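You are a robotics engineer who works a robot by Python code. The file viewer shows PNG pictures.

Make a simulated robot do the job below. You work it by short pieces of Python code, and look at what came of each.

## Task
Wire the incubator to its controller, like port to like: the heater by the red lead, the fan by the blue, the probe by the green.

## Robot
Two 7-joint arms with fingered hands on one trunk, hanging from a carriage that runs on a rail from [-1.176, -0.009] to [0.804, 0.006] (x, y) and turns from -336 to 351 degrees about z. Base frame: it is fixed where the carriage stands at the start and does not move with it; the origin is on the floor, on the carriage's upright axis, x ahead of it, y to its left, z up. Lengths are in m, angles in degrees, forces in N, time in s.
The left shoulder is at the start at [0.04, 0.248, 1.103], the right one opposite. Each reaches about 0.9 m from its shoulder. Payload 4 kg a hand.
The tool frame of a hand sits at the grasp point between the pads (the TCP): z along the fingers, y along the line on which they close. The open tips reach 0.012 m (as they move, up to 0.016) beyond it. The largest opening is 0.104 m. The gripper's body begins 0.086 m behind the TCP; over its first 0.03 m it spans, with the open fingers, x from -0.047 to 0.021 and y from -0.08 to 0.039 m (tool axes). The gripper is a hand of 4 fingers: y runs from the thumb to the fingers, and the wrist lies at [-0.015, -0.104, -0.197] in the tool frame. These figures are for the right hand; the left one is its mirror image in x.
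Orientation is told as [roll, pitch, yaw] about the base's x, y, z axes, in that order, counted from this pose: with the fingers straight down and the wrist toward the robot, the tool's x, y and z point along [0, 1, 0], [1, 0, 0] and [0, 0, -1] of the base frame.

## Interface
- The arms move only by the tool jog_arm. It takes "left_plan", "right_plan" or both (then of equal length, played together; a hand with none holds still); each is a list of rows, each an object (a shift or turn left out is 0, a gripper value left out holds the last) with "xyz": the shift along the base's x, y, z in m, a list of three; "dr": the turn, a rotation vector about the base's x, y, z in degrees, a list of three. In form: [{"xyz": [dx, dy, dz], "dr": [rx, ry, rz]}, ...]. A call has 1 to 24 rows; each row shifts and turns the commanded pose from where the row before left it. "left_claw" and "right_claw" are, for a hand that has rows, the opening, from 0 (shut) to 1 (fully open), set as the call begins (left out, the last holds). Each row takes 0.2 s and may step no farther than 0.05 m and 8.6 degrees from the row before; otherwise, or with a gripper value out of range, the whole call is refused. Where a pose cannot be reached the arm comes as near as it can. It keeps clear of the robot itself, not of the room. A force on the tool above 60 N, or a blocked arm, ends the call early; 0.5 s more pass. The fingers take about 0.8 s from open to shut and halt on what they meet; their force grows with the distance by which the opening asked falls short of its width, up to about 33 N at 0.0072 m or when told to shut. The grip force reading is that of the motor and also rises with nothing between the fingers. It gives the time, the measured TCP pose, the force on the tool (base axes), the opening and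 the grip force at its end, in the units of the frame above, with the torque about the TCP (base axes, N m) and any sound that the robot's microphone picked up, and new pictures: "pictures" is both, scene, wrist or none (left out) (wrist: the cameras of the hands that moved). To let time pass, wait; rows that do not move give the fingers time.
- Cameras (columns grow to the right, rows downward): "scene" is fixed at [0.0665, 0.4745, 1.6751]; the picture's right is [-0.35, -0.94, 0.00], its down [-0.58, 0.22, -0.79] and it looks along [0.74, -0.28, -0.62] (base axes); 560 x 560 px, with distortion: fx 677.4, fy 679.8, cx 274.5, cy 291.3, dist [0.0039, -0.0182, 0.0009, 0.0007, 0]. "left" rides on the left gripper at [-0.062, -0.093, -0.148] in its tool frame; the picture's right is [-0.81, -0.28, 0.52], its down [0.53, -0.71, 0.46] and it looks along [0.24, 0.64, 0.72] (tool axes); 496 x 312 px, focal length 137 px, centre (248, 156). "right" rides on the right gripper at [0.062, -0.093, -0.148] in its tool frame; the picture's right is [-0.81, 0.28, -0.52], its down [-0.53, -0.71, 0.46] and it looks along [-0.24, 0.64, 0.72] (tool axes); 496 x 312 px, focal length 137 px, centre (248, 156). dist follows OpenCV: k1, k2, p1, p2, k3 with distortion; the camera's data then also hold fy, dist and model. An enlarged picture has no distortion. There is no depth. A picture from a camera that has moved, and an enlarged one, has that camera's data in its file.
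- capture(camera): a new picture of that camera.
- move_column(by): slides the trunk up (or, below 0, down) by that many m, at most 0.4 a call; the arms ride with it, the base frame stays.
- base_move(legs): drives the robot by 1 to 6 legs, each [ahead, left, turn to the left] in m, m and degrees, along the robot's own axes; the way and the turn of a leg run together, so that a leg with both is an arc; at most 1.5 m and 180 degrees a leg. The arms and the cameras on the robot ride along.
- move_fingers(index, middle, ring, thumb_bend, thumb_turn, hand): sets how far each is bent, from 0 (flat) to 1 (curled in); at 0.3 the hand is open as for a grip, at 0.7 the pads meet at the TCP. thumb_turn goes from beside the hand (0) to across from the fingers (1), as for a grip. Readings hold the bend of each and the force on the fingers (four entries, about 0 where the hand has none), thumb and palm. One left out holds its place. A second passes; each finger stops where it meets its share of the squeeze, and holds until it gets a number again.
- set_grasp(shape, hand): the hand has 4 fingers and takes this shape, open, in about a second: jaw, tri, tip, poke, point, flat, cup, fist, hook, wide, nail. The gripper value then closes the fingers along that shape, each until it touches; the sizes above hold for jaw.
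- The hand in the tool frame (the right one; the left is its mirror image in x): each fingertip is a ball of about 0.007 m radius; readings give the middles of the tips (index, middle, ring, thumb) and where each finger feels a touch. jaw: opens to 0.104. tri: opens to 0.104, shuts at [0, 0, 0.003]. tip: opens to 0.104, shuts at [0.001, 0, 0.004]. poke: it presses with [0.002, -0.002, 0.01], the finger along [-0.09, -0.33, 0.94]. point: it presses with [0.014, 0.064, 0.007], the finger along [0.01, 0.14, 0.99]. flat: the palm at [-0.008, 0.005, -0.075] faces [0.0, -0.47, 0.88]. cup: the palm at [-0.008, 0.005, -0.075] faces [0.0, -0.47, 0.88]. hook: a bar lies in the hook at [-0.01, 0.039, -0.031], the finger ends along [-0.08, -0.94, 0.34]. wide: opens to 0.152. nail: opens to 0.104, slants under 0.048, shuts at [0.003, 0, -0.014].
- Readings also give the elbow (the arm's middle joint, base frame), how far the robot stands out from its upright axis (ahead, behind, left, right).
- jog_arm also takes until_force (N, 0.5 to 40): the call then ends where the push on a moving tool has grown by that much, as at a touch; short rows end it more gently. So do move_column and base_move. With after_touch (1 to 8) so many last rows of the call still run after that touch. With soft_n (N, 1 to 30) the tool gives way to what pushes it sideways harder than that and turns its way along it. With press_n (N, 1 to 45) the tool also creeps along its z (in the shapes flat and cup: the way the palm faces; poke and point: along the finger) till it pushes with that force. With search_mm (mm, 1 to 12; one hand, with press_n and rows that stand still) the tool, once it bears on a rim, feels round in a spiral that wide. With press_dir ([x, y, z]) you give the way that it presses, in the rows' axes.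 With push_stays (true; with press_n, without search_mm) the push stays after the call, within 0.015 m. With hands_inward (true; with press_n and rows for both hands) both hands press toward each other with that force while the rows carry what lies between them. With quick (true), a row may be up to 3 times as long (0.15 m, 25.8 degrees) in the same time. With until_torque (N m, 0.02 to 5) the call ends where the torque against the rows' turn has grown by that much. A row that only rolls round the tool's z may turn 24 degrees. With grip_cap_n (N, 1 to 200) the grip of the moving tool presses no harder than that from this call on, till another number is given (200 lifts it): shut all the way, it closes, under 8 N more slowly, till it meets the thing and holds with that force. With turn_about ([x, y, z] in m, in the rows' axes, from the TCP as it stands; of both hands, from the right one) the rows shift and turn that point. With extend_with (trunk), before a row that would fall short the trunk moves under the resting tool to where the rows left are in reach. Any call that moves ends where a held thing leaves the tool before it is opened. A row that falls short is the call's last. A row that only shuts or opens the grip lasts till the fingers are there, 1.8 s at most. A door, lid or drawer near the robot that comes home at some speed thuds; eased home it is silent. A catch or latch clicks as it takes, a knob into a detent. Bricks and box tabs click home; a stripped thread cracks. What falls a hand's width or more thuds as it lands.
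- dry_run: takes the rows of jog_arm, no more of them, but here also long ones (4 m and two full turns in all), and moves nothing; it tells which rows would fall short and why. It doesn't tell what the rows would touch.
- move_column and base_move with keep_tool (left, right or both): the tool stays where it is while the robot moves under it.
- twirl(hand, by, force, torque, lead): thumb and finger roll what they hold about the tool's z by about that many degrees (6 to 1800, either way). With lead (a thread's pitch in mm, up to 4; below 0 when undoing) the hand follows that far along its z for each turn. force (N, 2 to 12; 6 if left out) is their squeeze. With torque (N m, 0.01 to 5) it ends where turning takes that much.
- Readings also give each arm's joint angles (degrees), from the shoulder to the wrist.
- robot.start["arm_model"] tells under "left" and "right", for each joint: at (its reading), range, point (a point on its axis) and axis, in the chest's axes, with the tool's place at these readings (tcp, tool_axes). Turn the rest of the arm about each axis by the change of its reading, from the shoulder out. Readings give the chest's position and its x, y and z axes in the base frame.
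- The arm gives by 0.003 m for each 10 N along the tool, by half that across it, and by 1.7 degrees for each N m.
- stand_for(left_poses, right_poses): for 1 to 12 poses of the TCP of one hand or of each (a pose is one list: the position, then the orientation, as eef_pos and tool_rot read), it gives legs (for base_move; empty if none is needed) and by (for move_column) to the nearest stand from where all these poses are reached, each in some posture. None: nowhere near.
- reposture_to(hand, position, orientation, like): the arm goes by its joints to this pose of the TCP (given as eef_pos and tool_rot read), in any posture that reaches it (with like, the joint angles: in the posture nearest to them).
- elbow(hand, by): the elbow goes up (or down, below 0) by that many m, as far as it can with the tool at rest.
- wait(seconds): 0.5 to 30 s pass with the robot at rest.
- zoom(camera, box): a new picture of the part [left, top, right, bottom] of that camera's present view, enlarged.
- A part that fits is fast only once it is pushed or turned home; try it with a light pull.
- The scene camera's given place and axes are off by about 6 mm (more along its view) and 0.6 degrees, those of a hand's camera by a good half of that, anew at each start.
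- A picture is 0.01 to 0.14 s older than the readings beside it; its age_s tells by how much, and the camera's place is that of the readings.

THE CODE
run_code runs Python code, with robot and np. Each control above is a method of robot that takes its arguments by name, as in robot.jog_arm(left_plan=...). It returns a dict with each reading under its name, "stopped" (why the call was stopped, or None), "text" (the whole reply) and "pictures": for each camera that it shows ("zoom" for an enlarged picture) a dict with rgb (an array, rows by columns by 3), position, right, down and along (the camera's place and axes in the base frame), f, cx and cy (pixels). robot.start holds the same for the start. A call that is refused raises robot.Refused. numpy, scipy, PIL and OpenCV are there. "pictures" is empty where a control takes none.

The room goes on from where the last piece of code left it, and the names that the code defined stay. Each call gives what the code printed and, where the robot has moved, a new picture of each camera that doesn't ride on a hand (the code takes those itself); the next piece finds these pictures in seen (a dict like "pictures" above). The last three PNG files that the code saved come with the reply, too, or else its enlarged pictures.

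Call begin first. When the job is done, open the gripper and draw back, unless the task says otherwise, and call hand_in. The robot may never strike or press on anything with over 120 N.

Request:
begin()

```text
The code runs in /workdir/runs/start0.
time: 0.0
left_eef_pos: [0.4156, 0.2539, 1.024]
left_tool_rot: [0.1, -0.1, 0.0]
left_force: [0.9, -1.0, 0.0]
left_torque: [-0.02, 0.01, 0.01]
left_grip_width: 0.1037
left_grasp_force: 0.1
left_shape: jaw
left_bend: [0.3, 0.3, 0.3, 0.3, 0.97]
left_finger forces: [0.0, 0.0, 0.0, 0.0, 0.0, 0.1]
left_fingertips: [[-0.0063, 0.0581, 0.0033], [0.0113, 0.0585, 0.0039], [0.0282, 0.0602, -0.0001], [0.0004, -0.0591, 0.0024]]
left_joint angles: [44.0, 51.4, -13.8, 138.9, 59.7, -115.0, 49.3]
left_elbow: [0.2066, 0.4993, 0.9726]
right_eef_pos: [0.4546, -0.552, 0.9927]
right_tool_rot: [-0.1, 0.0, 0.1]
right_force: [0.7, 0.0, -0.6]
right_torque: [0.02, 0.0, 0.02]
right_grip_width: 0.1034
right_grasp_force: 0.0
right_shape: jaw
right_bend: [0.3, 0.3, 0.3, 0.3, 0.97]
right_finger forces: [0.0, 0.0, 0.0, 0.0, 0.0, 0.0]
right_fingertips: [[0.0068, 0.0574, 0.0029], [-0.0114, 0.0591, 0.0036], [-0.0282, 0.0593, -0.0007], [0.0, -0.0587, 0.0023]]
right_joint angles: [-0.8, 65.3, 35.0, 107.0, 70.0, -90.6, 2.1]
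right_elbow: [0.0641, -0.5503, 0.9851]
trunk travel left (down, up): [-0.225, 0.538]
robot x, y, heading: [0.0001, 0.0049, 0.2]
stands out: [0.529, 0.094, 0.579, 0.635]
chest position: [-0.0006, -0.0013, 1.1034]
chest axes: [[1.0, 0.0, 0.0], [0.0, 1.0, 0.0], [0.0, 0.0, 1.0]]
at 0 s; pictures: scene
```

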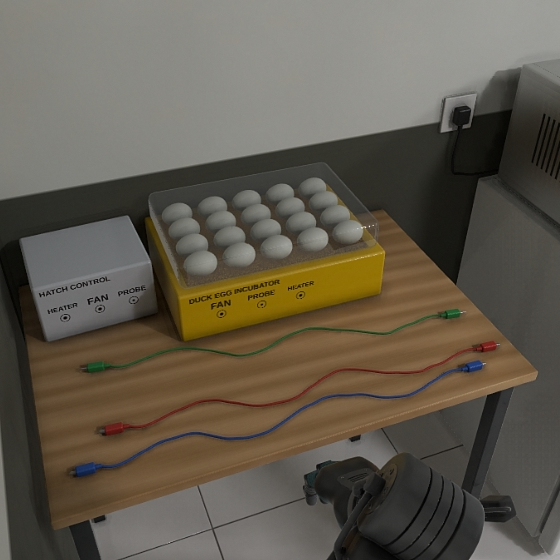

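```python
from PIL import Image
import os, json
print(robot.start.keys())
print(robot.start["arm_model"])
s=robot.start["pictures"]["scene"]
print({k:v for k,v in s.items() if k!='rgb'})
z=robot.zoom(camera="scene",box=[20,220,180,380])
z=robot.zoom(camera="scene",box=[170,230,330,390])
z=robot.zoom(camera="scene",box=[40,340,200,500])
```

```text
dict_keys(['stopped', 'text', 'time', 'left_eef_pos', 'left_tool_rot', 'left_force', 'left_torque', 'left_grip_width', 'left_grasp_force', 'left_shape', 'left_bend', 'left_finger forces', 'left_fingertips', 'left_joint angles', 'left_elbow', 'right_eef_pos', 'right_tool_rot', 'right_force', 'right_torque', 'right_grip_width', 'right_grasp_force', 'right_shape', 'right_bend', 'right_finger forces', 'right_fingertips', 'right_joint angles', 'right_elbow', 'trunk travel left (down, up)', 'robot x, y, heading', 'stands out', 'chest position', 'chest axes', 'pictures', 'arm_model'])
{'left': {'at': [43.97, 51.39, -13.78, 138.9, 59.67, -115.01, 49.26], 'range': [[-66.0, 170.0], [-23.0, 147.0], [-147.0, 147.0], [2.0, 144.0], [-164.0, 164.0], [-115.0, 115.0], [-172.0, 172.0]], 'point': [[0.04, 0.1765, 0.0], [0.04, 0.2483, 0.0], [0.0822, 0.3243, -0.0437], [0.206, 0.4972, -0.1291], [0.2585, 0.4324, -0.0476], [0.3106, 0.2682, 0.1182], [0.3437, 0.2682, 0.0742]], 'axis': [[0.0, -1.0, 0.0], [0.7198, 0.0, 0.6942], [-0.4332, -0.7814, 0.4492], [0.3554, -0.6061, -0.7116], [-0.2179, 0.6866, -0.6936], [-0.6051, -0.6527, -0.456], [-0.6018, 0.0, 0.7986]], 'slides': [False, False, False, False, False, False, False], 'tcp': [0.4151, 0.2532, -0.0791], 'tool_axes': [[0.0, 1.0, -0.0001], [1.0, 0.0, 0.0], [0.0, -0.0001, -1.0]]}, 'right': {'at': [-0.8, 65.25, 35.04, 107.02, 69.98, -90.63, 2.05], 'range': [[-66.0, 170.0], [-23.0, 147.0], [-147.0, 147.0], [2.0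, 144.0], [-164.0, 164.0], [-115.0, 115.0], [-172.0, 172.0]], 'point': [[0.04, -0.1765, 0.0], [0.04, -0.2483, 0.0], [0.0394, -0.3367, -0.0407], [0.0635, -0.5503, -0.1201], [0.1598, -0.5752, -0.0592], [0.349, -0.5666, 0.0866], [0.3821, -0.5665, 0.0427]], 'axis': [[0.0, -1.0, 0.0], [-0.9999, 0.0, 0.014], [-0.0059, -0.9082, -0.4186], [-0.5637, -0.3427, 0.7515], [0.7915, 0.036, 0.6101], [0.0289, -0.9994, 0.0215], [0.6018, 0.0002, -0.7987]], 'slides': [False, False, False, False, False, False, False], 'tcp': [0.4534, -0.5515, -0.1106], 'tool_axes': [[-0.0002, 1.0, 0.0], [1.0, 0.0002, 0.0], [0.0, 0.0, -1.0]]}}
{'position': array([0.0665, 0.4745, 1.6751]), 'right': array([-0.3507, -0.9365,  0.    ]), 'down': array([-0.5801,  0.2172, -0.785 ]), 'along': array([ 0.7352, -0.2753, -0.6195]), 'f': 677.4, 'cx': 274.5, 'cy': 291.3, 'fy': 679.8, 'dist': array([ 0.0039, -0.0182,  0.0009,  0.0007,  0.    ]), 'model': 'radial', 'age_s': 0.03}
at 0 s; pictures: 002_zoom.png, 003_zoom.png, 004_zoom.png
```

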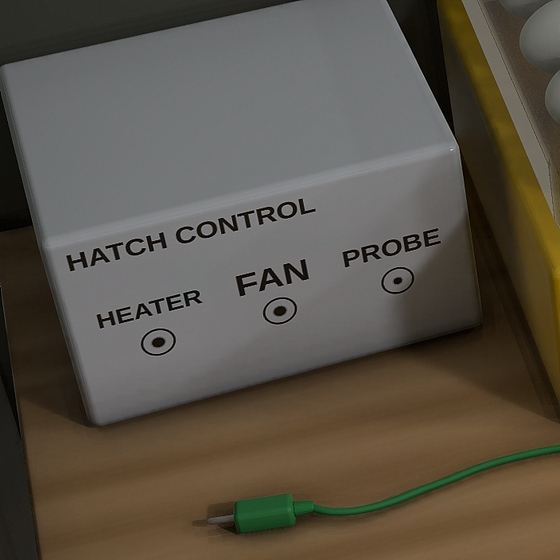

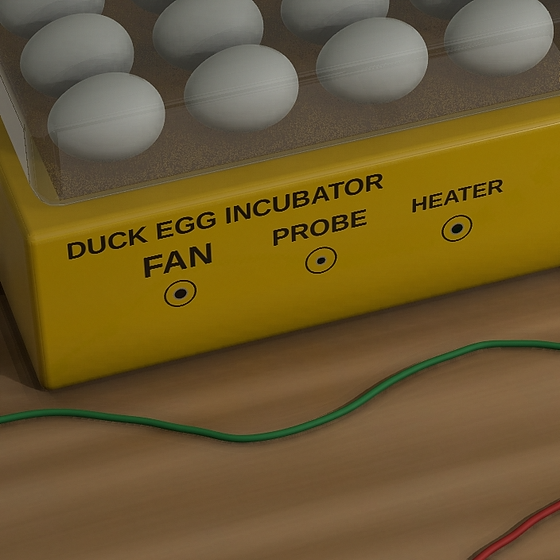

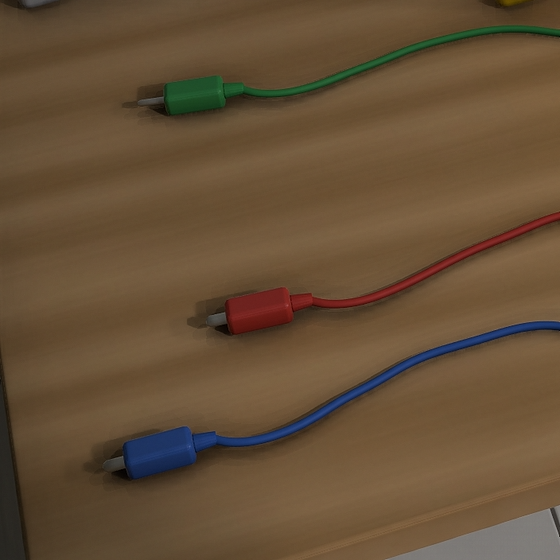

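```python
z=robot.zoom(camera="scene",box=[410,280,530,400])
l=robot.capture(camera="left")
r=robot.capture(camera="right")
print(l.keys())
def save(p,name,scale=2):
    im=Image.fromarray(np.asarray(p['rgb']).astype(np.uint8))
    if scale!=1: im=im.resize((int(im.width*scale),int(im.height*scale)),Image.LANCZOS)
    im.save(name)
save(z['pictures']['zoom'],'z.png',1)
save(l['pictures']['left'],'l.png'); save(r['pictures']['right'],'r.png')
for p in (l['pictures']['left'],r['pictures']['right'],z['pictures']['zoom']): print({k:v for k,v in p.items() if k!='rgb'})
```

```text
dict_keys(['stopped', 'text', 'taken', 'pictures'])
{'position': array([0.3209, 0.1899, 1.1724]), 'right': array([-0.276 , -0.8101, -0.5172]), 'down': array([-0.7141,  0.533 , -0.4537]), 'along': array([ 0.6433,  0.2441, -0.7257]), 'f': 137.1, 'cx': 248.0, 'cy': 156.0, 'age_s': 0.056}
{'position': array([ 0.3596, -0.4888,  1.1416]), 'right': array([ 0.275 , -0.8103,  0.5175]), 'down': array([-0.7129, -0.533 , -0.4558]), 'along': array([ 0.6452, -0.2436, -0.7242]), 'f': 137.1, 'cx': 248.0, 'cy': 156.0, 'age_s': 0.04}
{'position': array([0.0665, 0.4745, 1.6751]), 'right': array([-0.3507, -0.9365,  0.    ]), 'down': array([-0.5801,  0.2172, -0.785 ]), 'along': array([ 0.7352, -0.2753, -0.6195]), 'f': 3164.6, 'cx': -632.5, 'cy': 53.8, 'age_s': 0.03}
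at 0 s; pictures: z.png, l.png, r.png
```

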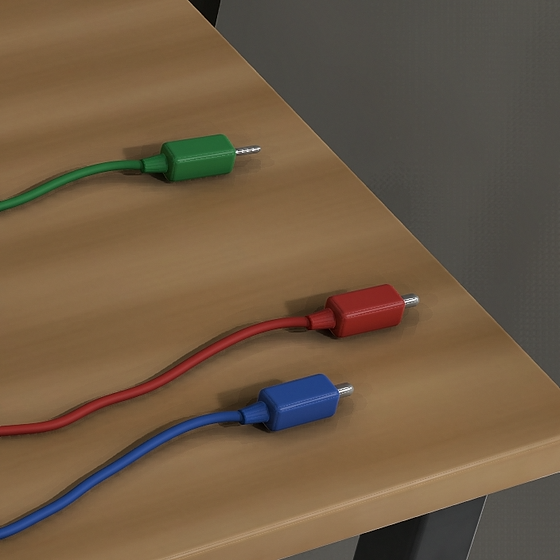

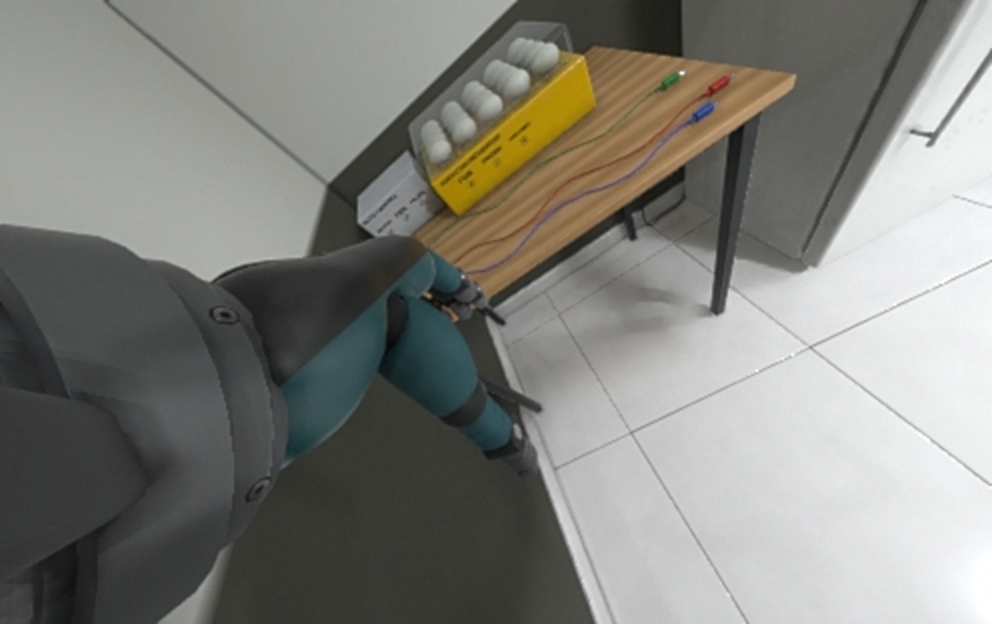

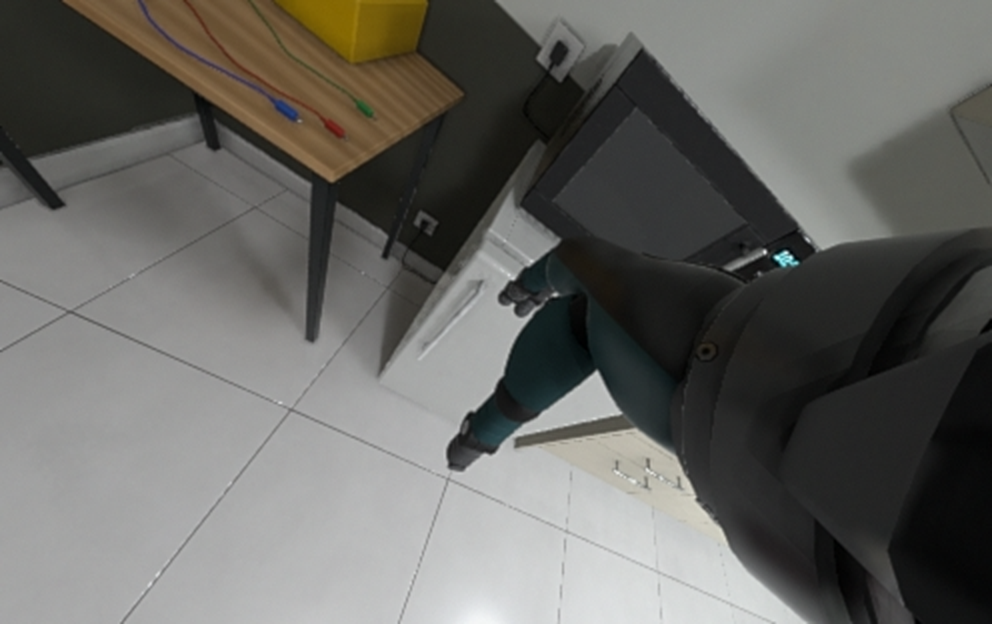

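```python
import cv2
from scipy.spatial.transform import Rotation as Rot
def ray(p,u,v):
    if 'dist' in p and p.get('dist') is not None:
        K=np.array([[p['f'],0,p['cx']],[0,p.get('fy',p['f']),p['cy']],[0,0,1.]])
        x,y=cv2.undistortPoints(np.array([[[u,v]]],float),K,np.array(p['dist'],float))[0,0]
    else:
        x=(u-p['cx'])/p['f']; y=(v-p['cy'])/p.get('fy',p['f'])
    d=np.array(p['along'])+x*np.array(p['right'])+y*np.array(p['down'])
    return np.array(p['position'],float), d/np.linalg.norm(d)
def proj(p,X):
    d=np.array(X)-np.array(p['position'])
    z=d@np.array(p['along']); x=d@np.array(p['right'])/z; y=d@np.array(p['down'])/z
    if 'dist' in p and p.get('dist') is not None:
        k1,k2,p1,p2,k3=p['dist']; r2=x*x+y*y; rr=1+k1*r2+k2*r2*r2+k3*r2**3
        x,y=x*rr+2*p1*x*y+p2*(r2+2*x*x), y*rr+p1*(r2+2*y*y)+2*p2*x*y
    return np.array([p['cx']+p['f']*x,p['cy']+p.get('fy',p['f'])*y])
def tri(obs):
    A=np.zeros((3,3));b=np.zeros(3); rs=[]
    for p,u,v in obs:
        o,d=ray(p,u,v); M=np.eye(3)-np.outer(d,d); A+=M;b+=M@o; rs.append((o,M))
    X=np.linalg.solve(A,b)
    return X,[round(float(np.linalg.norm(M@(X-o))),4) for o,M in rs]
def onz(p,u,v,z):
    o,d=ray(p,u,v); return o+d*(z-o[2])/d[2]
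S0=robot.start['pictures']['scene']; L0=l['pictures']['left']; R0=r['pictures']['right']
np.set_printoptions(precision=4,suppress=True)
print('corner',tri([(S0,537,373),(L0,795/2,75/2),(R0,333/2,178/2)]))
print('blue',tri([(S0,473,367),(L0,705/2,112/2),(R0,287/2,110/2)]))
print('red',tri([(S0,488,346),(L0,719/2,87/2),(R0,334/2,129/2)]))
print('green',tri([(S0,452,314),(L0,671/2,79/2),(R0,365/2,109/2)]))
print('inc corner',tri([(S0,380,295),(L0,595/2,104/2),(R0,353/2,62/2)]))
print('inc corner l',tri([(S0,183,341),(L0,458/2,215/2)]))
print('inc fan',tri([(S0,221.5,313.7),(L0,471/2,184/2)]))
print('inc heater',tri([(S0,300.5,295.3),(L0,524/2,141/2)]))
```

```text
corner (array([ 0.7196, -0.2745,  0.7955]), [0.0041, 0.0049, 0.0034])
blue (array([ 0.7629, -0.1656,  0.8097]), [0.003, 0.0037, 0.0026])
red (array([ 0.7978, -0.2192,  0.8089]), [0.0061, 0.006, 0.001])
green (array([ 0.9027, -0.2081,  0.8103]), [0.0044, 0.0045, 0.0006])
inc corner (array([ 1.0156, -0.1068,  0.808 ]), [0.0067, 0.0064, 0.0042])
inc corner l (array([1.0008, 0.3091, 0.8166]), [0.004, 0.004])
inc fan (array([1.0009, 0.2329, 0.8595]), [0.0052, 0.0052])
inc heater (array([1.0031, 0.075 , 0.8573]), [0.0061, 0.0061])
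at 0 s; pictures: none, as the robot has not moved
```

```python
zt=0.80
for n,(u,v,z) in dict(tbl_nl=(52,518,zt),tbl_nr=(537,373,zt),tbl_fr=(384,210,zt),tbl_fl=(0,260,zt),
  gL=(96,368,.807),rL=(114,429,.807),bL=(85,470,.807),gR=(452,314,.807),rR=(488,346,.807),bR=(473,367,.807),
  ctl_bl=(47,341,zt),ctl_br=(157,313,zt),inc_bl=(183,341,zt),inc_br=(380,295,zt)).items():
    print(n,onz(S0,u,v,z))
print(robot.start['text'])
```

```text
tbl_nl [0.7191 0.5786 0.8   ]
tbl_nr [ 0.7163 -0.2756  0.8   ]
tbl_fr [ 1.3117 -0.2791  0.8   ]
tbl_fl [1.4233 0.6162 0.8   ]
gL [1.0011 0.4696 0.807 ]
rL [0.8481 0.464  0.807 ]
bL [0.7824 0.5205 0.807 ]
gR [ 0.9056 -0.2156  0.807 ]
rR [ 0.8019 -0.2285  0.807 ]
bR [ 0.7642 -0.1707  0.807 ]
ctl_bl [1.1147 0.5459 0.8   ]
ctl_br [1.1222 0.3307 0.8   ]
inc_bl [1.0234 0.3027 0.8   ]
inc_br [ 1.0169 -0.1146  0.8   ]
time: 0.0
left_eef_pos: [0.4156, 0.2539, 1.024]
left_tool_rot: [0.1, -0.1, 0.0]
left_force: [0.9, -1.0, 0.0]
left_torque: [-0.02, 0.01, 0.01]
left_grip_width: 0.1037
left_grasp_force: 0.1
left_shape: jaw
left_bend: [0.3, 0.3, 0.3, 0.3, 0.97]
left_finger forces: [0.0, 0.0, 0.0, 0.0, 0.0, 0.1]
left_fingertips: [[-0.0063, 0.0581, 0.0033], [0.0113, 0.0585, 0.0039], [0.0282, 0.0602, -0.0001], [0.0004, -0.0591, 0.0024]]
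left_joint angles: [44.0, 51.4, -13.8, 138.9, 59.7, -115.0, 49.3]
left_elbow: [0.2066, 0.4993, 0.9726]
right_eef_pos: [0.4546, -0.552, 0.9927]
right_tool_rot: [-0.1, 0.0, 0.1]
right_force: [0.7, 0.0, -0.6]
right_torque: [0.02, 0.0, 0.02]
right_grip_width: 0.1034
right_grasp_force: 0.0
right_shape: jaw
right_bend: [0.3, 0.3, 0.3, 0.3, 0.97]
right_finger forces: [0.0, 0.0, 0.0, 0.0, 0.0, 0.0]
right_fingertips: [[0.0068, 0.0574, 0.0029], [-0.0114, 0.0591, 0.0036], [-0.0282, 0.0593, -0.0007], [0.0, -0.0587, 0.0023]]
right_joint angles: [-0.8, 65.3, 35.0, 107.0, 70.0, -90.6, 2.1]
right_elbow: [0.0641, -0.5503, 0.9851]
trunk travel left (down, up): [-0.225, 0.538]
robot x, y, heading: [0.0001, 0.0049, 0.2]
stands out: [0.529, 0.094, 0.579, 0.635]
chest position: [-0.0006, -0.0013, 1.1034]
chest axes: [[1.0, 0.0, 0.0], [0.0, 1.0, 0.0], [0.0, 0.0, 1.0]]
at 0 s; pictures: none, as the robot has not moved
```

```python
print('left wall floor',[onz(L0,u/2,v/2,0) for u,v in [(553,470),(611,620),(507,345)]])
print('back wall floor',[onz(L0,u/2,v/2,0) for u,v in [(548,291),(688,200)]])
print('R: wall',[onz(R0,u/2,v/2,0) for u,v in [(0,208),(170,153),(200,141),(300,200)]])
print('fridge bottom L',[onz(L0,u/2,v/2,0) for u,v in [(808,262),(688,195),(900,195)]])
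print('fridge bottom R',[onz(R0,u/2,v/2,0) for u,v in [(380,378),(450,410)]])
def onx(p,u,v,x):
    o,d=ray(p,u,v); return o+d*(x-o[0])/d[0]
def ony(p,u,v,y):
    o,d=ray(p,u,v); return o+d*(y-o[1])/d[1]
for n,(u,v,x) in dict(cH=(65.3,317.7,1.116),cF=(100,308.8,1.118),cP=(133.5,300,1.12),ctl_tl=(33,289,1.115),ctl_tr=(151,262,1.122),iF=(221.5,313.7,1.022),iP=(261.7,304.3,1.021),iH=(300.5,295.3,1.02),inc_tl=(178,297,1.023),inc_tr=(385,251,1.017),lid=(176,262,1.035)).items():
    print(n,onx(S0,u,v,x))
save(S0,'s.png',2)
```

```text
left wall floor [array([ 0.5077,  0.5999, -0.    ]), array([0.0992, 0.596 , 0.    ]), array([1.1204, 0.5935, 0.    ])]
back wall floor [array([1.2802, 0.2637, 0.    ]), array([ 1.2844, -0.5127,  0.    ])]
R: wall [array([0.6805, 0.6044, 0.    ]), array([1.1365, 0.6036, 0.    ]), array([1.2661, 0.6127, 0.    ]), array([1.2898, 0.2069, 0.    ])]
fridge bottom L [array([ 0.7583, -0.5478,  0.    ]), array([ 1.3104, -0.5319,  0.    ]), array([ 0.8113, -0.8763,  0.    ])]
fridge bottom R [array([ 0.747 , -0.5203,  0.    ]), array([ 0.7631, -0.8383,  0.    ])]
cH [1.116  0.5032 0.8444]
cF [1.118  0.4377 0.8454]
cP [1.12   0.3725 0.8469]
ctl_tl [1.115  0.545  0.9252]
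ctl_tr [1.122  0.3287 0.9251]
iF [1.022  0.2241 0.8458]
iP [1.021  0.1434 0.8463]
iH [1.02   0.0631 0.8467]
inc_tl [1.023  0.3028 0.9077]
inc_tr [ 1.017  -0.1137  0.9107]
lid [1.035  0.2973 0.9759]
at 0 s; pictures: s.png
```

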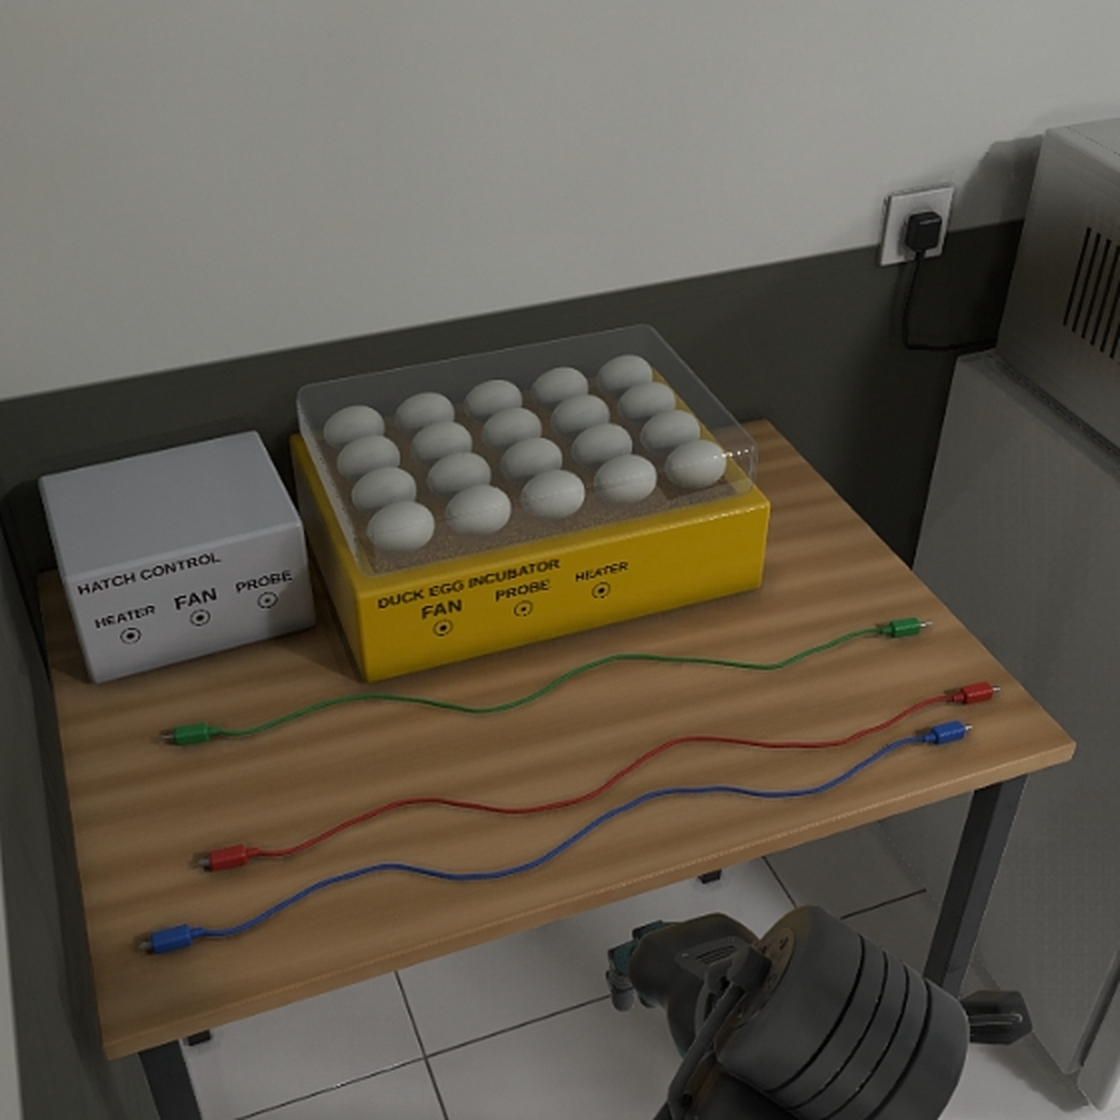

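```python
R00=np.array([[0,1,0],[1,0,0],[0,0,-1.]]).T
def Rx(a): return Rot.from_euler('x',a,degrees=True).as_matrix()
def Ry(a): return Rot.from_euler('y',a,degrees=True).as_matrix()
def Rz(a): return Rot.from_euler('z',a,degrees=True).as_matrix()
def rpy2R(r): return Rot.from_euler('xyz',r,degrees=True).as_matrix()@R00
def R2rpy(R): return Rot.from_matrix(R@R00.T).as_euler('xyz',degrees=True)
AM=robot.start['arm_model']
def fk(hand,q):
    m=AM[hand]; R=np.eye(3); t=np.zeros(3); pts=[]; axs=[]
    for i in range(7):
        a=np.array(m['axis'][i]); a=a/np.linalg.norm(a); p=np.array(m['point'][i])
        pts.append(R@p+t); axs.append(R@a)
        Ri=Rot.from_rotvec(a*np.radians(q[i]-m['at'][i])).as_matrix()
        t=R@(p-Ri@p)+t; R=R@Ri
    return R@np.array(m['tcp'])+t, R@np.array(m['tool_axes']).T, np.array(pts), np.array(axs)
def fkw(hand,q,st):
    xc,h,zc=st; Rc=Rz(h); c=np.array([xc,0.0076*xc,zc])
    p,R,pts,axs=fk(hand,q); return Rc@p+c,Rc@R,pts@Rc.T+c,axs@Rc.T
def ik(hand,p,R,st,q0,it=60):
    q=np.array(q0,float); rg=np.array(AM[hand]['range'])
    for k in range(it):
        pp,RR,pts,axs=fkw(hand,q,st)
        e=np.r_[p-pp,0.3*Rot.from_matrix(R@RR.T).as_rotvec()]
        if np.linalg.norm(e)<2e-4: return q,True
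        J=np.vstack([np.cross(axs,pp-pts).T,0.3*axs.T])
        dq=J.T@np.linalg.solve(J@J.T+1e-4*np.eye(6),e)
        dq*=min(1,0.35/np.abs(dq).max())
        q=np.clip(q+np.degrees(dq),rg[:,0],rg[:,1])
    return q,False
th=15
def pose(p,R): return [float(x) for x in list(p)+list(R2rpy(R))]
Rp=Rx(th)@R00
def Rins(phi): return Rx(phi)@Rz(-90)@Rx(th)@R00
RP=[([1.0,0.47,0.808],Rp),([0.848,0.464,0.808],Rp),([0.782,0.52,0.808],Rp),([1.1,0.3725,0.846],Rins(10)),([1.1,0.4377,0.846],Rins(20)),([1.1,0.503,0.846],Rins(30))]
o=robot.stand_for(right_poses=[pose(*a) for a in RP]); print(o['text'])
Lp=Rx(-th)@R00; Li=Rz(90)@Lp
LP=[([0.905,-0.215,0.808],Lp),([0.8,-0.22,0.808],Lp),([0.764,-0.17,0.808],Lp),([1.0,0.063,0.846],Li),([1.0,0.143,0.846],Li),([1.0,0.224,0.846],Li)]
o=robot.stand_for(left_poses=[pose(*a) for a in LP]); print(o['text'])
o=robot.dry_run(left_plan=[{"xyz":[0,-0.15,0]}]); print(o)
```

```text
legs: [[0.5172, 0.0041, 0.0], [0.0, 0.0, 90.0]]
by: 0.0
legs: [[0.4422, 0.0035, 0.0]]
by: 0.0
{'stopped': None, 'text': 'every row is in reach\nleft fingertips at the last pose, as now bent (base frame): [[0.473, 0.097, 1.021], [0.474, 0.114, 1.02], [0.475, 0.131, 1.024], [0.356, 0.103, 1.022]]', 'every row is in reach': '', 'left fingertips at the last pose, as now bent (base frame)': [[0.473, 0.097, 1.021], [0.474, 0.114, 1.02], [0.475, 0.131, 1.024], [0.356, 0.103, 1.022]], 'pictures': {}}
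at 0 s; pictures: scene
```

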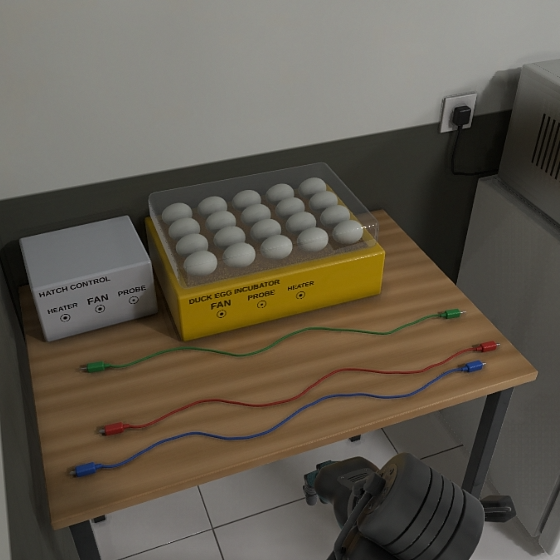

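```python
rng=np.random.default_rng(0)
def margin(hand,q):
    rg=np.array(AM[hand]['range']); return float(np.min(np.minimum(q-rg[:,0],rg[:,1]-q)))
def sols(hand,p,R,st,n=12):
    rg=np.array(AM[hand]['range']); out=[]
    for i in range(n):
        q0=np.array([50,40,0,70,0,0,0.])+rng.uniform(-1,1,7)*np.array([50,40,80,40,140,80,160])
        q,ok=ik(hand,np.array(p),R,st,np.clip(q0,rg[:,0],rg[:,1]),40)
        if ok: out.append(q)
    return out
import time
t0=time.time()
for st in [(0.55,75,1.3),(0.6,90,1.3),(0.62,65,1.3)]:
    print(st)
    for p,R in [RP[0],RP[2],RP[3],RP[5]]:
        ss=sols('right',p,R,st,14)
        ss.sort(key=lambda q:-margin('right',q))
        for q in ss[:3]:
            print('  ',p,np.round(q),round(margin('right',q)),fkw('right',q,st)[2][3])
print(time.time()-t0)
```

```text
(0.55, 75, 1.3)
   [1.0, 0.47, 0.808] [ 10.   4.  -6.  87. -30. -78.  88.] 27 [0.8395 0.0562 0.986 ]
   [1.0, 0.47, 0.808] [  9.  -4.   1.  87. 143.  74. -98.] 19 [0.8    0.065  0.9858]
   [1.0, 0.47, 0.808] [ 10.  -8.   6.  87. -41. -71.  79.] 15 [0.7791 0.0714 0.9884]
   [0.782, 0.52, 0.808] [ 23.  -2. -40.  74. -27. -94. 116.] 21 [0.8102 0.1279 1.0105]
   [0.782, 0.52, 0.808] [ 25.   1. -44.  74. -22. -96. 119.] 19 [0.8252 0.1346 1.015 ]
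   [0.782, 0.52, 0.808] [ 13. -21. -14.  74. 125.  81. -79.] 2 [0.7072 0.1033 1.0137]
   [1.1, 0.3725, 0.846] [  34.  -14.   38.   74.  -59. -104.  136.] 9 [0.7935 0.1851 1.048 ]
   [1.1, 0.3725, 0.846] [  32.  -11.   33.   74.  -54. -107.  138.] 8 [0.8062 0.174  1.0393]
   [1.1, 0.3725, 0.846] [  26.    0.   17.   74.  -35. -115.  147.] 0 [0.8541 0.1407 1.0225]
   [1.1, 0.503, 0.846] [  70.   39.  -95.   58. -106.   76.   18.] 39 [1.0393 0.1775 1.2029]
   [1.1, 0.503, 0.846] [  62.   39.  -80.   58. -116.   81.   16.] 34 [1.0354 0.1668 1.1758]
   [1.1, 0.503, 0.846] [ 47. -14.  47.  58. -55. -86. 146.] 9 [0.8077 0.2321 1.0955]
(0.6, 90, 1.3)
   [1.0, 0.47, 0.808] [ -2.  27. -14. 102. -14. -91. 111.] 24 [0.9877 0.064  1.0061]
   [1.0, 0.47, 0.808] [ -0.  32. -18. 102. -10. -92. 116.] 23 [1.0113 0.072  1.0192]
   [1.0, 0.47, 0.808] [ -4.  14.  -4. 102. 156.  87. -80.] 8 [0.9269 0.0532 0.9839]
   [0.782, 0.52, 0.808] [  66.   24. -107.   85. -136.   95.  -10.] 20 [0.9559 0.3214 1.1659]
   [0.782, 0.52, 0.808] [  59.   26.  -98.   85. -143.   99.  -15.] 16 [0.9621 0.3042 1.1394]
   [0.782, 0.52, 0.808] [ 16.   7. -36.  85. 156. 103. -57.] 8 [0.8707 0.1592 0.9958]
   [1.1, 0.3725, 0.846] [  53.   71.  -85.   94.   76.  -92. -148.] 23 [1.1443 0.1555 1.2207]
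   [1.1, 0.3725, 0.846] [  51.   71.  -81.   94.   75.  -93. -148.] 22 [1.1441 0.1532 1.217 ]
   [1.1, 0.3725, 0.846] [  50.   71.  -81.   94. -105.   93.   32.] 22 [1.144  0.1527 1.2162]
   [1.1, 0.503, 0.846] [  41.   61.  -61.   83. -119.   85.   29.] 30 [1.1178 0.1764 1.1729]
   [1.1, 0.503, 0.846] [  28.   54.  -39.   83. -130.   92.   24.] 23 [1.1006 0.1606 1.1296]
   [1.1, 0.503, 0.846] [ 29.  -9.  41.  83. -39. -98. 146.] 14 [0.82   0.2217 1.028 ]
(0.62, 65, 1.3)
   [1.0, 0.47, 0.808] [ 18.   3. -30.  79. -27. -84. 100.] 26 [0.9159 0.0522 1.0004]
   [1.0, 0.47, 0.808] [ 13. -12. -13.  79. -43. -76.  88.] 11 [0.8388 0.0562 0.998 ]
   [1.0, 0.47, 0.808] [ 12. -14. -10.  79. -46. -74.  86.] 9 [0.8242 0.0589 1.0006]
   [0.782, 0.52, 0.808] [  58.  -10. -100.   54.   31.  -91.  148.] 13 [0.8953 0.2113 1.1288]
   [0.782, 0.52, 0.808] [  55.  -10.  -95.   54. -155.   92.  -34.] 9 [0.8938 0.2041 1.1175]
   [0.782, 0.52, 0.808] [ 30. -17. -52.  54. -25. -92. 122.] 6 [0.8273 0.1393 1.0477]
   [1.1, 0.3725, 0.846] [  84.   25. -125.   69.  -84.   84.   25.] 22 [1.0925 0.1613 1.2525]
   [1.1, 0.3725, 0.846] [  72.   30. -102.   69. -101.   95.   25.] 20 [1.1024 0.1323 1.201 ]
   [1.1, 0.3725, 0.846] [  66.   30.  -93.   69. -109.   99.   23.] 16 [1.1006 0.1221 1.1792]
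   [1.1, 0.503, 0.846] [  65.   19.  -84.   51. -118.   83.   19.] 32 [1.0528 0.1647 1.1679]
   [1.1, 0.503, 0.846] [ 41.  -8.  -1.  51. -19. -96. 168.] 4 [0.9215 0.1663 1.0772]
   [1.1, 0.503, 0.846] [ 43. -19.  24.  51. 136.  90. -21.] 4 [0.873  0.1882 1.094 ]
2.4674696922302246
at 0 s; pictures: none, as the robot has not moved
```

```python
def show(o,hand):
    print('t',o['time'],'stop:',o['stopped'],'| pos',o[hand+'_eef_pos'],'rot',o[hand+'_tool_rot'],'F',o[hand+'_force'],'w',o[hand+'_grip_width'],'g',o[hand+'_grasp_force'])
    print('   q',o[hand+'_joint angles'],'elbow',o[hand+'_elbow'],'chest',o['chest position'],'out',o['stands out'])
for shape in ['tri','tip']:
    o=robot.set_grasp(shape=shape,hand='right')
    print(shape,o['right_fingertips'],o['right_bend'])
    for c in (0.4,0.15):
        o=robot.jog_arm(right_plan=[{}]*3,right_claw=c)
        print(c,o['right_grip_width'],o['right_fingertips'],o['right_bend'])
    p=robot.capture(camera='right')['pictures']['right']; save(p,shape+'.png')
print(o['text'])
```

```text
tri [[0.0083, 0.0583, 0.0027], [-0.0088, 0.0584, 0.0037], [-0.024, -0.0072, -0.0493], [0.0, -0.0587, 0.0023]] [0.31, 0.3, 0.92, 0.3, 0.97]
0.4 0.0405 [[0.009, 0.0279, 0.0041], [-0.0095, 0.0279, 0.0036], [-0.0253, -0.0071, -0.0543], [0.0002, -0.0284, 0.0023]] [0.54, 0.54, 0.95, 0.55, 1.0]
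0.15 0.0162 [[0.0097, 0.0141, 0.0042], [-0.0093, 0.0156, 0.0042], [-0.0255, -0.0077, -0.0563], [0.0002, -0.0163, 0.0033]] [0.64, 0.64, 0.95, 0.63, 1.0]
tip [[0.0013, 0.0555, 0.0031], [-0.0087, -0.004, -0.046], [-0.0255, -0.0077, -0.0563], [-0.0002, -0.0582, 0.0025]] [0.32, 0.92, 0.95, 0.34, 0.99]
0.4 0.0403 [[-0.0002, 0.028, 0.0038], [-0.0087, -0.0034, -0.0475], [-0.0248, -0.0068, -0.0556], [0.0008, -0.0295, 0.003]] [0.54, 0.93, 0.95, 0.55, 1.0]
0.15 0.0125 [[0.0012, 0.0152, 0.0039], [-0.0087, -0.0034, -0.0475], [-0.0248, -0.0068, -0.0556], [0.0006, -0.015, 0.0029]] [0.63, 0.93, 0.95, 0.65, 1.0]
time: 8.3
left_eef_pos: [0.4156, 0.2539, 1.024]
left_tool_rot: [0.1, -0.1, 0.0]
left_force: [-0.1, 0.4, 0.4]
left_mean force: [0.11, 0.05, -0.26]
left_torque: [-0.02, -0.02, 0.02]
left_grip_width: 0.1037
left_grasp_force: 0.1
left_shape: jaw
left_bend: [0.3, 0.3, 0.3, 0.3, 0.97]
left_finger forces: [0.0, 0.1, 0.1, 0.0, 0.0, 0.1]
left_fingertips: [[-0.0063, 0.0581, 0.0033], [0.0113, 0.0585, 0.0039], [0.0282, 0.0602, -0.0001], [0.0004, -0.0591, 0.0024]]
left_joint angles: [44.0, 51.4, -13.8, 138.9, 59.7, -115.0, 49.3]
left_elbow: [0.2066, 0.4993, 0.9726]
right_eef_pos: [0.4546, -0.552, 0.9927]
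right_tool_rot: [-0.1, 0.0, 0.1]
right_force: [0.1, -0.2, 0.8]
right_mean force: [0.16, -0.03, -0.39]
right_torque: [0.03, -0.01, 0.02]
right_grip_width: 0.0125
right_grasp_force: 0.0
right_shape: tip
right_bend: [0.63, 0.93, 0.95, 0.65, 1.0]
right_finger forces: [0.0, 0.1, 0.1, 0.0, 0.0, 0.0]
right_fingertips: [[0.0012, 0.0152, 0.0039], [-0.0087, -0.0034, -0.0475], [-0.0248, -0.0068, -0.0556], [0.0006, -0.015, 0.0029]]
right_joint angles: [-0.8, 65.3, 35.0, 107.0, 70.0, -90.6, 2.1]
right_elbow: [0.0612, -0.5488, 0.9846]
right joints allow a turn about the tool's z of: [60.0, -90.0]
trunk travel left (down, up): [-0.225, 0.538]
robot x, y, heading: [0.0001, 0.0049, 0.2]
stands out: [0.496, 0.094, 0.579, 0.635]
chest position: [-0.0006, -0.0013, 1.1034]
chest axes: [[1.0, 0.0, 0.0], [0.0, 1.0, 0.0], [0.0, 0.0, 1.0]]
at 8 s; pictures: scene, tri.png, tip.png
```

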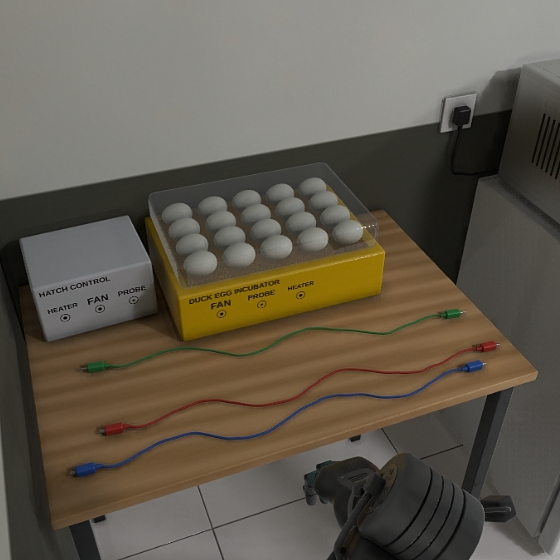

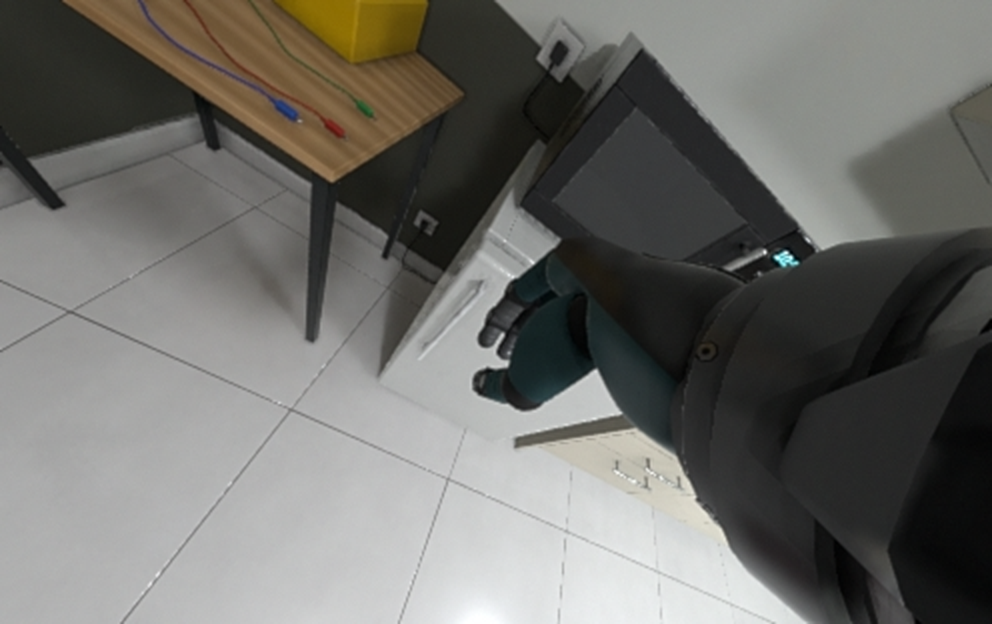

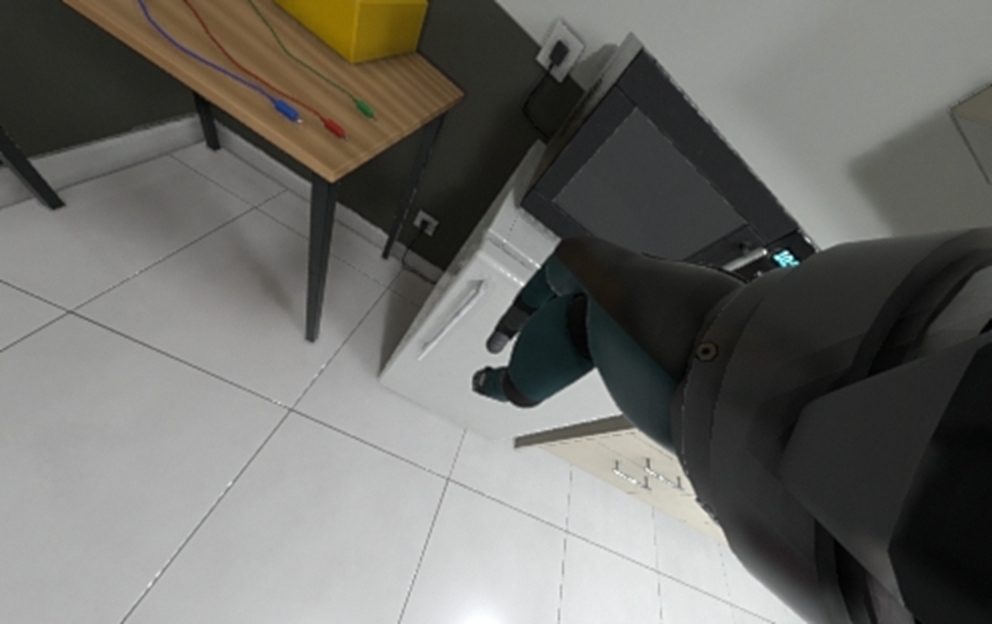

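```python
def ikopt(hand,p,R,st,q0,n=40,w_el=0.0):
    rg=np.array(AM[hand]['range']); mid=rg.mean(1); half=(rg[:,1]-rg[:,0])/2
    q,ok=ik(hand,np.array(p),R,st,q0)
    def cost(q): return np.sum(((q-mid)/half)**8)
    for k in range(n):
        pp,RR,pts,axs=fkw(hand,q,st)
        J=np.vstack([np.cross(axs,pp-pts).T,0.3*axs.T]); nv=np.linalg.svd(J)[2][-1]
        best=(cost(q),q,ok)
        for s in (4,-4):
            q2,ok2=ik(hand,np.array(p),R,st,np.clip(q+s*nv,rg[:,0],rg[:,1]),10)
            if ok2 and (cost(q2)<best[0] or not best[2]): best=(cost(q2),q2,ok2)
        if best[1] is q: break
        q,ok=best[1],best[2]
    return q,ok
for st in [(0.6,90,1.3),(0.6,80,1.3),(0.55,80,1.3),(0.6,80,1.38),(0.52,90,1.3),(0.55,70,1.3)]:
    print(st); q=np.array([41,61,-61,83,-119,85,29.])
    for p,R in [RP[5],RP[4],RP[3],RP[0],RP[1],RP[2]]:
        q,ok=ikopt('right',p,R,st,q)
        print('  ',p,ok,np.round(q),round(margin('right',q)),fkw('right',q,st)[2][3])
```

```text
(0.6, 90, 1.3)
   [1.1, 0.503, 0.846] True [  63.   63.  -91.   83. -108.   76.   33.] 39 [1.124  0.1989 1.2202]
   [1.1, 0.4377, 0.846] True [  65.   67.  -95.   89. -104.   82.   33.] 33 [1.1355 0.1823 1.2313]
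   [1.1, 0.3725, 0.846] True [  64.   71.  -97.   94. -101.   89.   33.] 26 [1.1442 0.165  1.2357]
   [1.0, 0.47, 0.808] True [  68.   57. -113.  102. -146.   81.  -17.] 18 [1.1057 0.2251 1.2142]
   [0.848, 0.464, 0.808] True [  73.   35. -120.  101. -135.   91.   -2.] 24 [1.0134 0.3083 1.2034]
   [0.782, 0.52, 0.808] True [  75.   21. -120.   85. -126.   88.   -5.] 27 [0.9381 0.343  1.2049]
(0.6, 80, 1.3)
   [1.1, 0.503, 0.846] True [  69.   47.  -95.   72. -107.   77.   29.] 38 [1.1024 0.1873 1.2083]
   [1.1, 0.4377, 0.846] True [  71.   51. -100.   79. -103.   84.   30.] 31 [1.118  0.1701 1.2194]
   [1.1, 0.3725, 0.846] True [  72.   55. -105.   85.  -99.   90.   30.] 25 [1.1295 0.1546 1.2277]
   [1.0, 0.47, 0.808] True [  72.   43. -115.   94. -143.   80.  -21.] 21 [1.091  0.201  1.2066]
   [0.848, 0.464, 0.808] True [  75.   22. -121.   92. -132.   88.   -7.] 26 [0.9993 0.2749 1.204 ]
   [0.782, 0.52, 0.808] True [  72.    9. -117.   75. -128.   88.  -13.] 27 [0.9271 0.2976 1.1886]
(0.55, 80, 1.3)
   [1.1, 0.503, 0.846] True [  69.   48.  -95.   66. -106.   75.   22.] 40 [1.0569 0.1817 1.2101]
   [1.1, 0.4377, 0.846] True [  71.   53. -100.   73. -102.   83.   22.] 32 [1.0732 0.1624 1.2219]
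   [1.1, 0.3725, 0.846] True [  72.   56. -105.   79.  -99.   89.   23.] 26 [1.085  0.1455 1.2309]
   [1.0, 0.47, 0.808] True [  71.   48. -114.   92. -144.   75.  -26.] 20 [1.0591 0.1792 1.2114]
   [0.848, 0.464, 0.808] True [  74.   30. -119.   94. -137.   86.  -11.] 27 [0.9869 0.25   1.2026]
   [0.782, 0.52, 0.808] True [  73.   16. -117.   79. -130.   86.  -14.] 29 [0.9152 0.287  1.1946]
(0.6, 80, 1.38)
   [1.1, 0.503, 0.846] True [  61.   39.  -95.   58. -109.   69.   26.] 46 [1.0696 0.2026 1.2463]
   [1.1, 0.4377, 0.846] True [  61.   44.  -97.   66. -107.   78.   27.] 37 [1.0894 0.1832 1.2523]
   [1.1, 0.3725, 0.846] True [  62.   47. -102.   72. -103.   84.   27.] 31 [1.1032 0.1696 1.2602]
   [1.0, 0.47, 0.808] True [  64.   35. -117.   79. -145.   72.  -18.] 19 [1.0567 0.2148 1.2447]
   [0.848, 0.464, 0.808] True [  65.   17. -122.   78. -137.   81.   -7.] 25 [0.9684 0.2669 1.2326]
   [0.782, 0.52, 0.808] True [  62.    3. -118.   58. -133.   80.  -15.] 26 [0.8894 0.2802 1.2166]
(0.52, 90, 1.3)
   [1.1, 0.503, 0.846] True [  60.   65.  -87.   73. -106.   73.   21.] 42 [1.0504 0.1864 1.2205]
   [1.1, 0.4377, 0.846] True [  62.   70.  -92.   79. -103.   80.   21.] 35 [1.0623 0.1674 1.233 ]
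   [1.1, 0.3725, 0.846] True [  61.   74.  -94.   85. -102.   87.   21.] 28 [1.0708 0.1487 1.2393]
   [1.0, 0.47, 0.808] True [  64.   66. -107.   98. -148.   73.  -25.] 16 [1.052  0.1834 1.2209]
   [0.848, 0.464, 0.808] True [  71.   48. -117.  103. -142.   87.   -9.] 22 [0.9903 0.2641 1.2081]
   [0.782, 0.52, 0.808] True [  74.   33. -118.   91. -133.   86.   -9.] 29 [0.9229 0.3152 1.2066]
(0.55, 70, 1.3)
   [1.1, 0.503, 0.846] True [  71.   29.  -97.   49. -104.   75.   14.] 40 [1.0156 0.1766 1.1994]
   [1.1, 0.4377, 0.846] True [  73.   35. -102.   60. -101.   83.   17.] 32 [1.0403 0.1547 1.2113]
   [1.1, 0.3725, 0.846] True [  75.   39. -108.   67.  -98.   90.   18.] 25 [1.0573 0.1362 1.2209]
   [1.0, 0.47, 0.808] True [  73.   33. -115.   82. -141.   73.  -31.] 23 [1.0354 0.1571 1.2037]
   [0.848, 0.464, 0.808] True [  75.   17. -120.   85. -135.   83.  -17.] 27 [0.9652 0.218  1.2016]
   [0.782, 0.52, 0.808] True [  72.    3. -117.   68. -131.   83.  -22.] 26 [0.8906 0.2467 1.1843]
at 8 s; pictures: none, as the robot has not moved
```

```python
o=robot.set_grasp(shape='tri',hand='right')
o=robot.set_grasp(shape='tri',hand='left')
o=robot.move_column(by=0.22); show(o,'left')
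st0=(0,0,o['chest position'][2])
q0=np.array(o['left_joint angles'])
for p in [(0.38,0.2,1.05),(0.36,0.22,0.98),(0.33,0.2,0.95)]:
    for R in (R00,Ry(-30)@R00):
        q,ok=ik('left',np.array(p),R,st0,[10,15,0,100,60,-70,20])
        print(p,ok,np.round(q),fkw('left',q,st0)[2][3], 'max elbow y on way',max(fkw('left',q0+(q-q0)*s,st0)[2][3][1] for s in np.linspace(0,1,11)))
```

```text
t 13.4 stop: None | pos [0.4146, 0.2533, 1.2427] rot [0.1, -0.1, 0.0] F [-0.9, 0.2, -0.6] w 0.1019 g 0.2
   q [44.2, 51.3, -13.9, 138.8, 59.7, -115.2, 49.3] elbow [0.2102, 0.4966, 1.1949] chest [-0.0015, 0.0011, 1.3212] out [0.53, 0.094, 0.578, 0.636]
(0.38, 0.2, 1.05) False [   1.   36.  -17.  144.   16. -100.   39.] [0.0732 0.4299 1.0527] max elbow y on way 0.49683366035271226
(0.38, 0.2, 1.05) False [-38.  18. -11. 144. -19. -51.  27.] [-0.1281  0.343   1.0586] max elbow y on way 0.49683366035271226
(0.36, 0.22, 0.98) False [-18.  34. -12. 144.   9. -85.  34.] [-0.0141  0.4267  1.0539] max elbow y on way 0.49683366035271226
(0.36, 0.22, 0.98) False [-48.   8.  -5. 144. -15. -32.  18.] [-0.1772  0.2926  1.0824] max elbow y on way 0.49683366035271226
(0.33, 0.2, 0.95) False [-26.  31. -16. 144.  -1. -80.  34.] [-0.0553  0.4075  1.0534] max elbow y on way 0.49683366035271226
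(0.33, 0.2, 0.95) True [-55.   2.  -8. 143. -20. -22.  16.] [-0.2075  0.2538  1.1094] max elbow y on way 0.49683366035271226
at 13 s; pictures: scene
```

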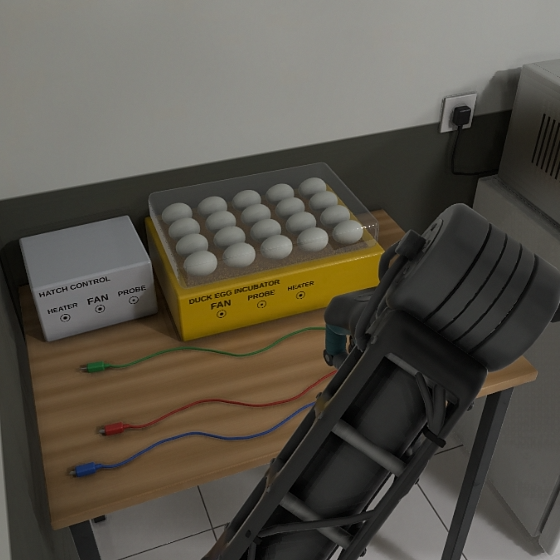

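```python
q,ok=ik('left',np.array([0.34,0.25,0.74]),R00,st0,[-15,8,0,95,0,-55,0]); print(ok,np.round(q),fkw('left',q,st0)[2][3])
for s in np.linspace(0,1,6):
    p,R,pts,_=fkw('left',q0+(q-q0)*s,st0); print(p,pts[3],pts[5])
qLpark=q.copy()
if ok:
    o=robot.reposture_to(hand='left',position=[0.34,0.25,0.74],orientation=[0,0,0],like=[float(x) for x in q]); show(o,'left')
```

```text
True [-32.   4.  -0. 112.   2. -43.   3.] [-0.1048  0.2732  1.0304]
[0.4152 0.2532 1.2426] [0.2068 0.4968 1.1924] [0.3109 0.268  1.4401]
[0.468  0.2196 1.1753] [0.1852 0.4606 1.1212] [0.3611 0.2745 1.3641]
[0.5002 0.2074 1.0858] [0.1351 0.419  1.0605] [0.3868 0.2795 1.2648]
[0.4975 0.2141 0.9741] [0.0629 0.3732 1.0211] [0.3779 0.2809 1.151 ]
[0.4458 0.2319 0.8516] [-0.0211  0.3242  1.0103] [0.3276 0.2768 1.0362]
[0.34 0.25 0.74] [-0.1048  0.2732  1.0304] [0.2355 0.265  0.9373]
t 16.9 stop: None | pos [0.3401, 0.2506, 0.739] rot [-0.1, 0.1, -0.2] F [-0.4, -0.8, 1.3] w 0.1019 g 0.0
   q [-31.8, 5.0, -0.3, 111.3, 2.6, -42.6, 2.7] elbow [-0.1033, 0.2744, 1.033] chest [0.0003, -0.0003, 1.3223] out [0.53, 0.167, 0.328, 0.635]
at 17 s; pictures: scene
```

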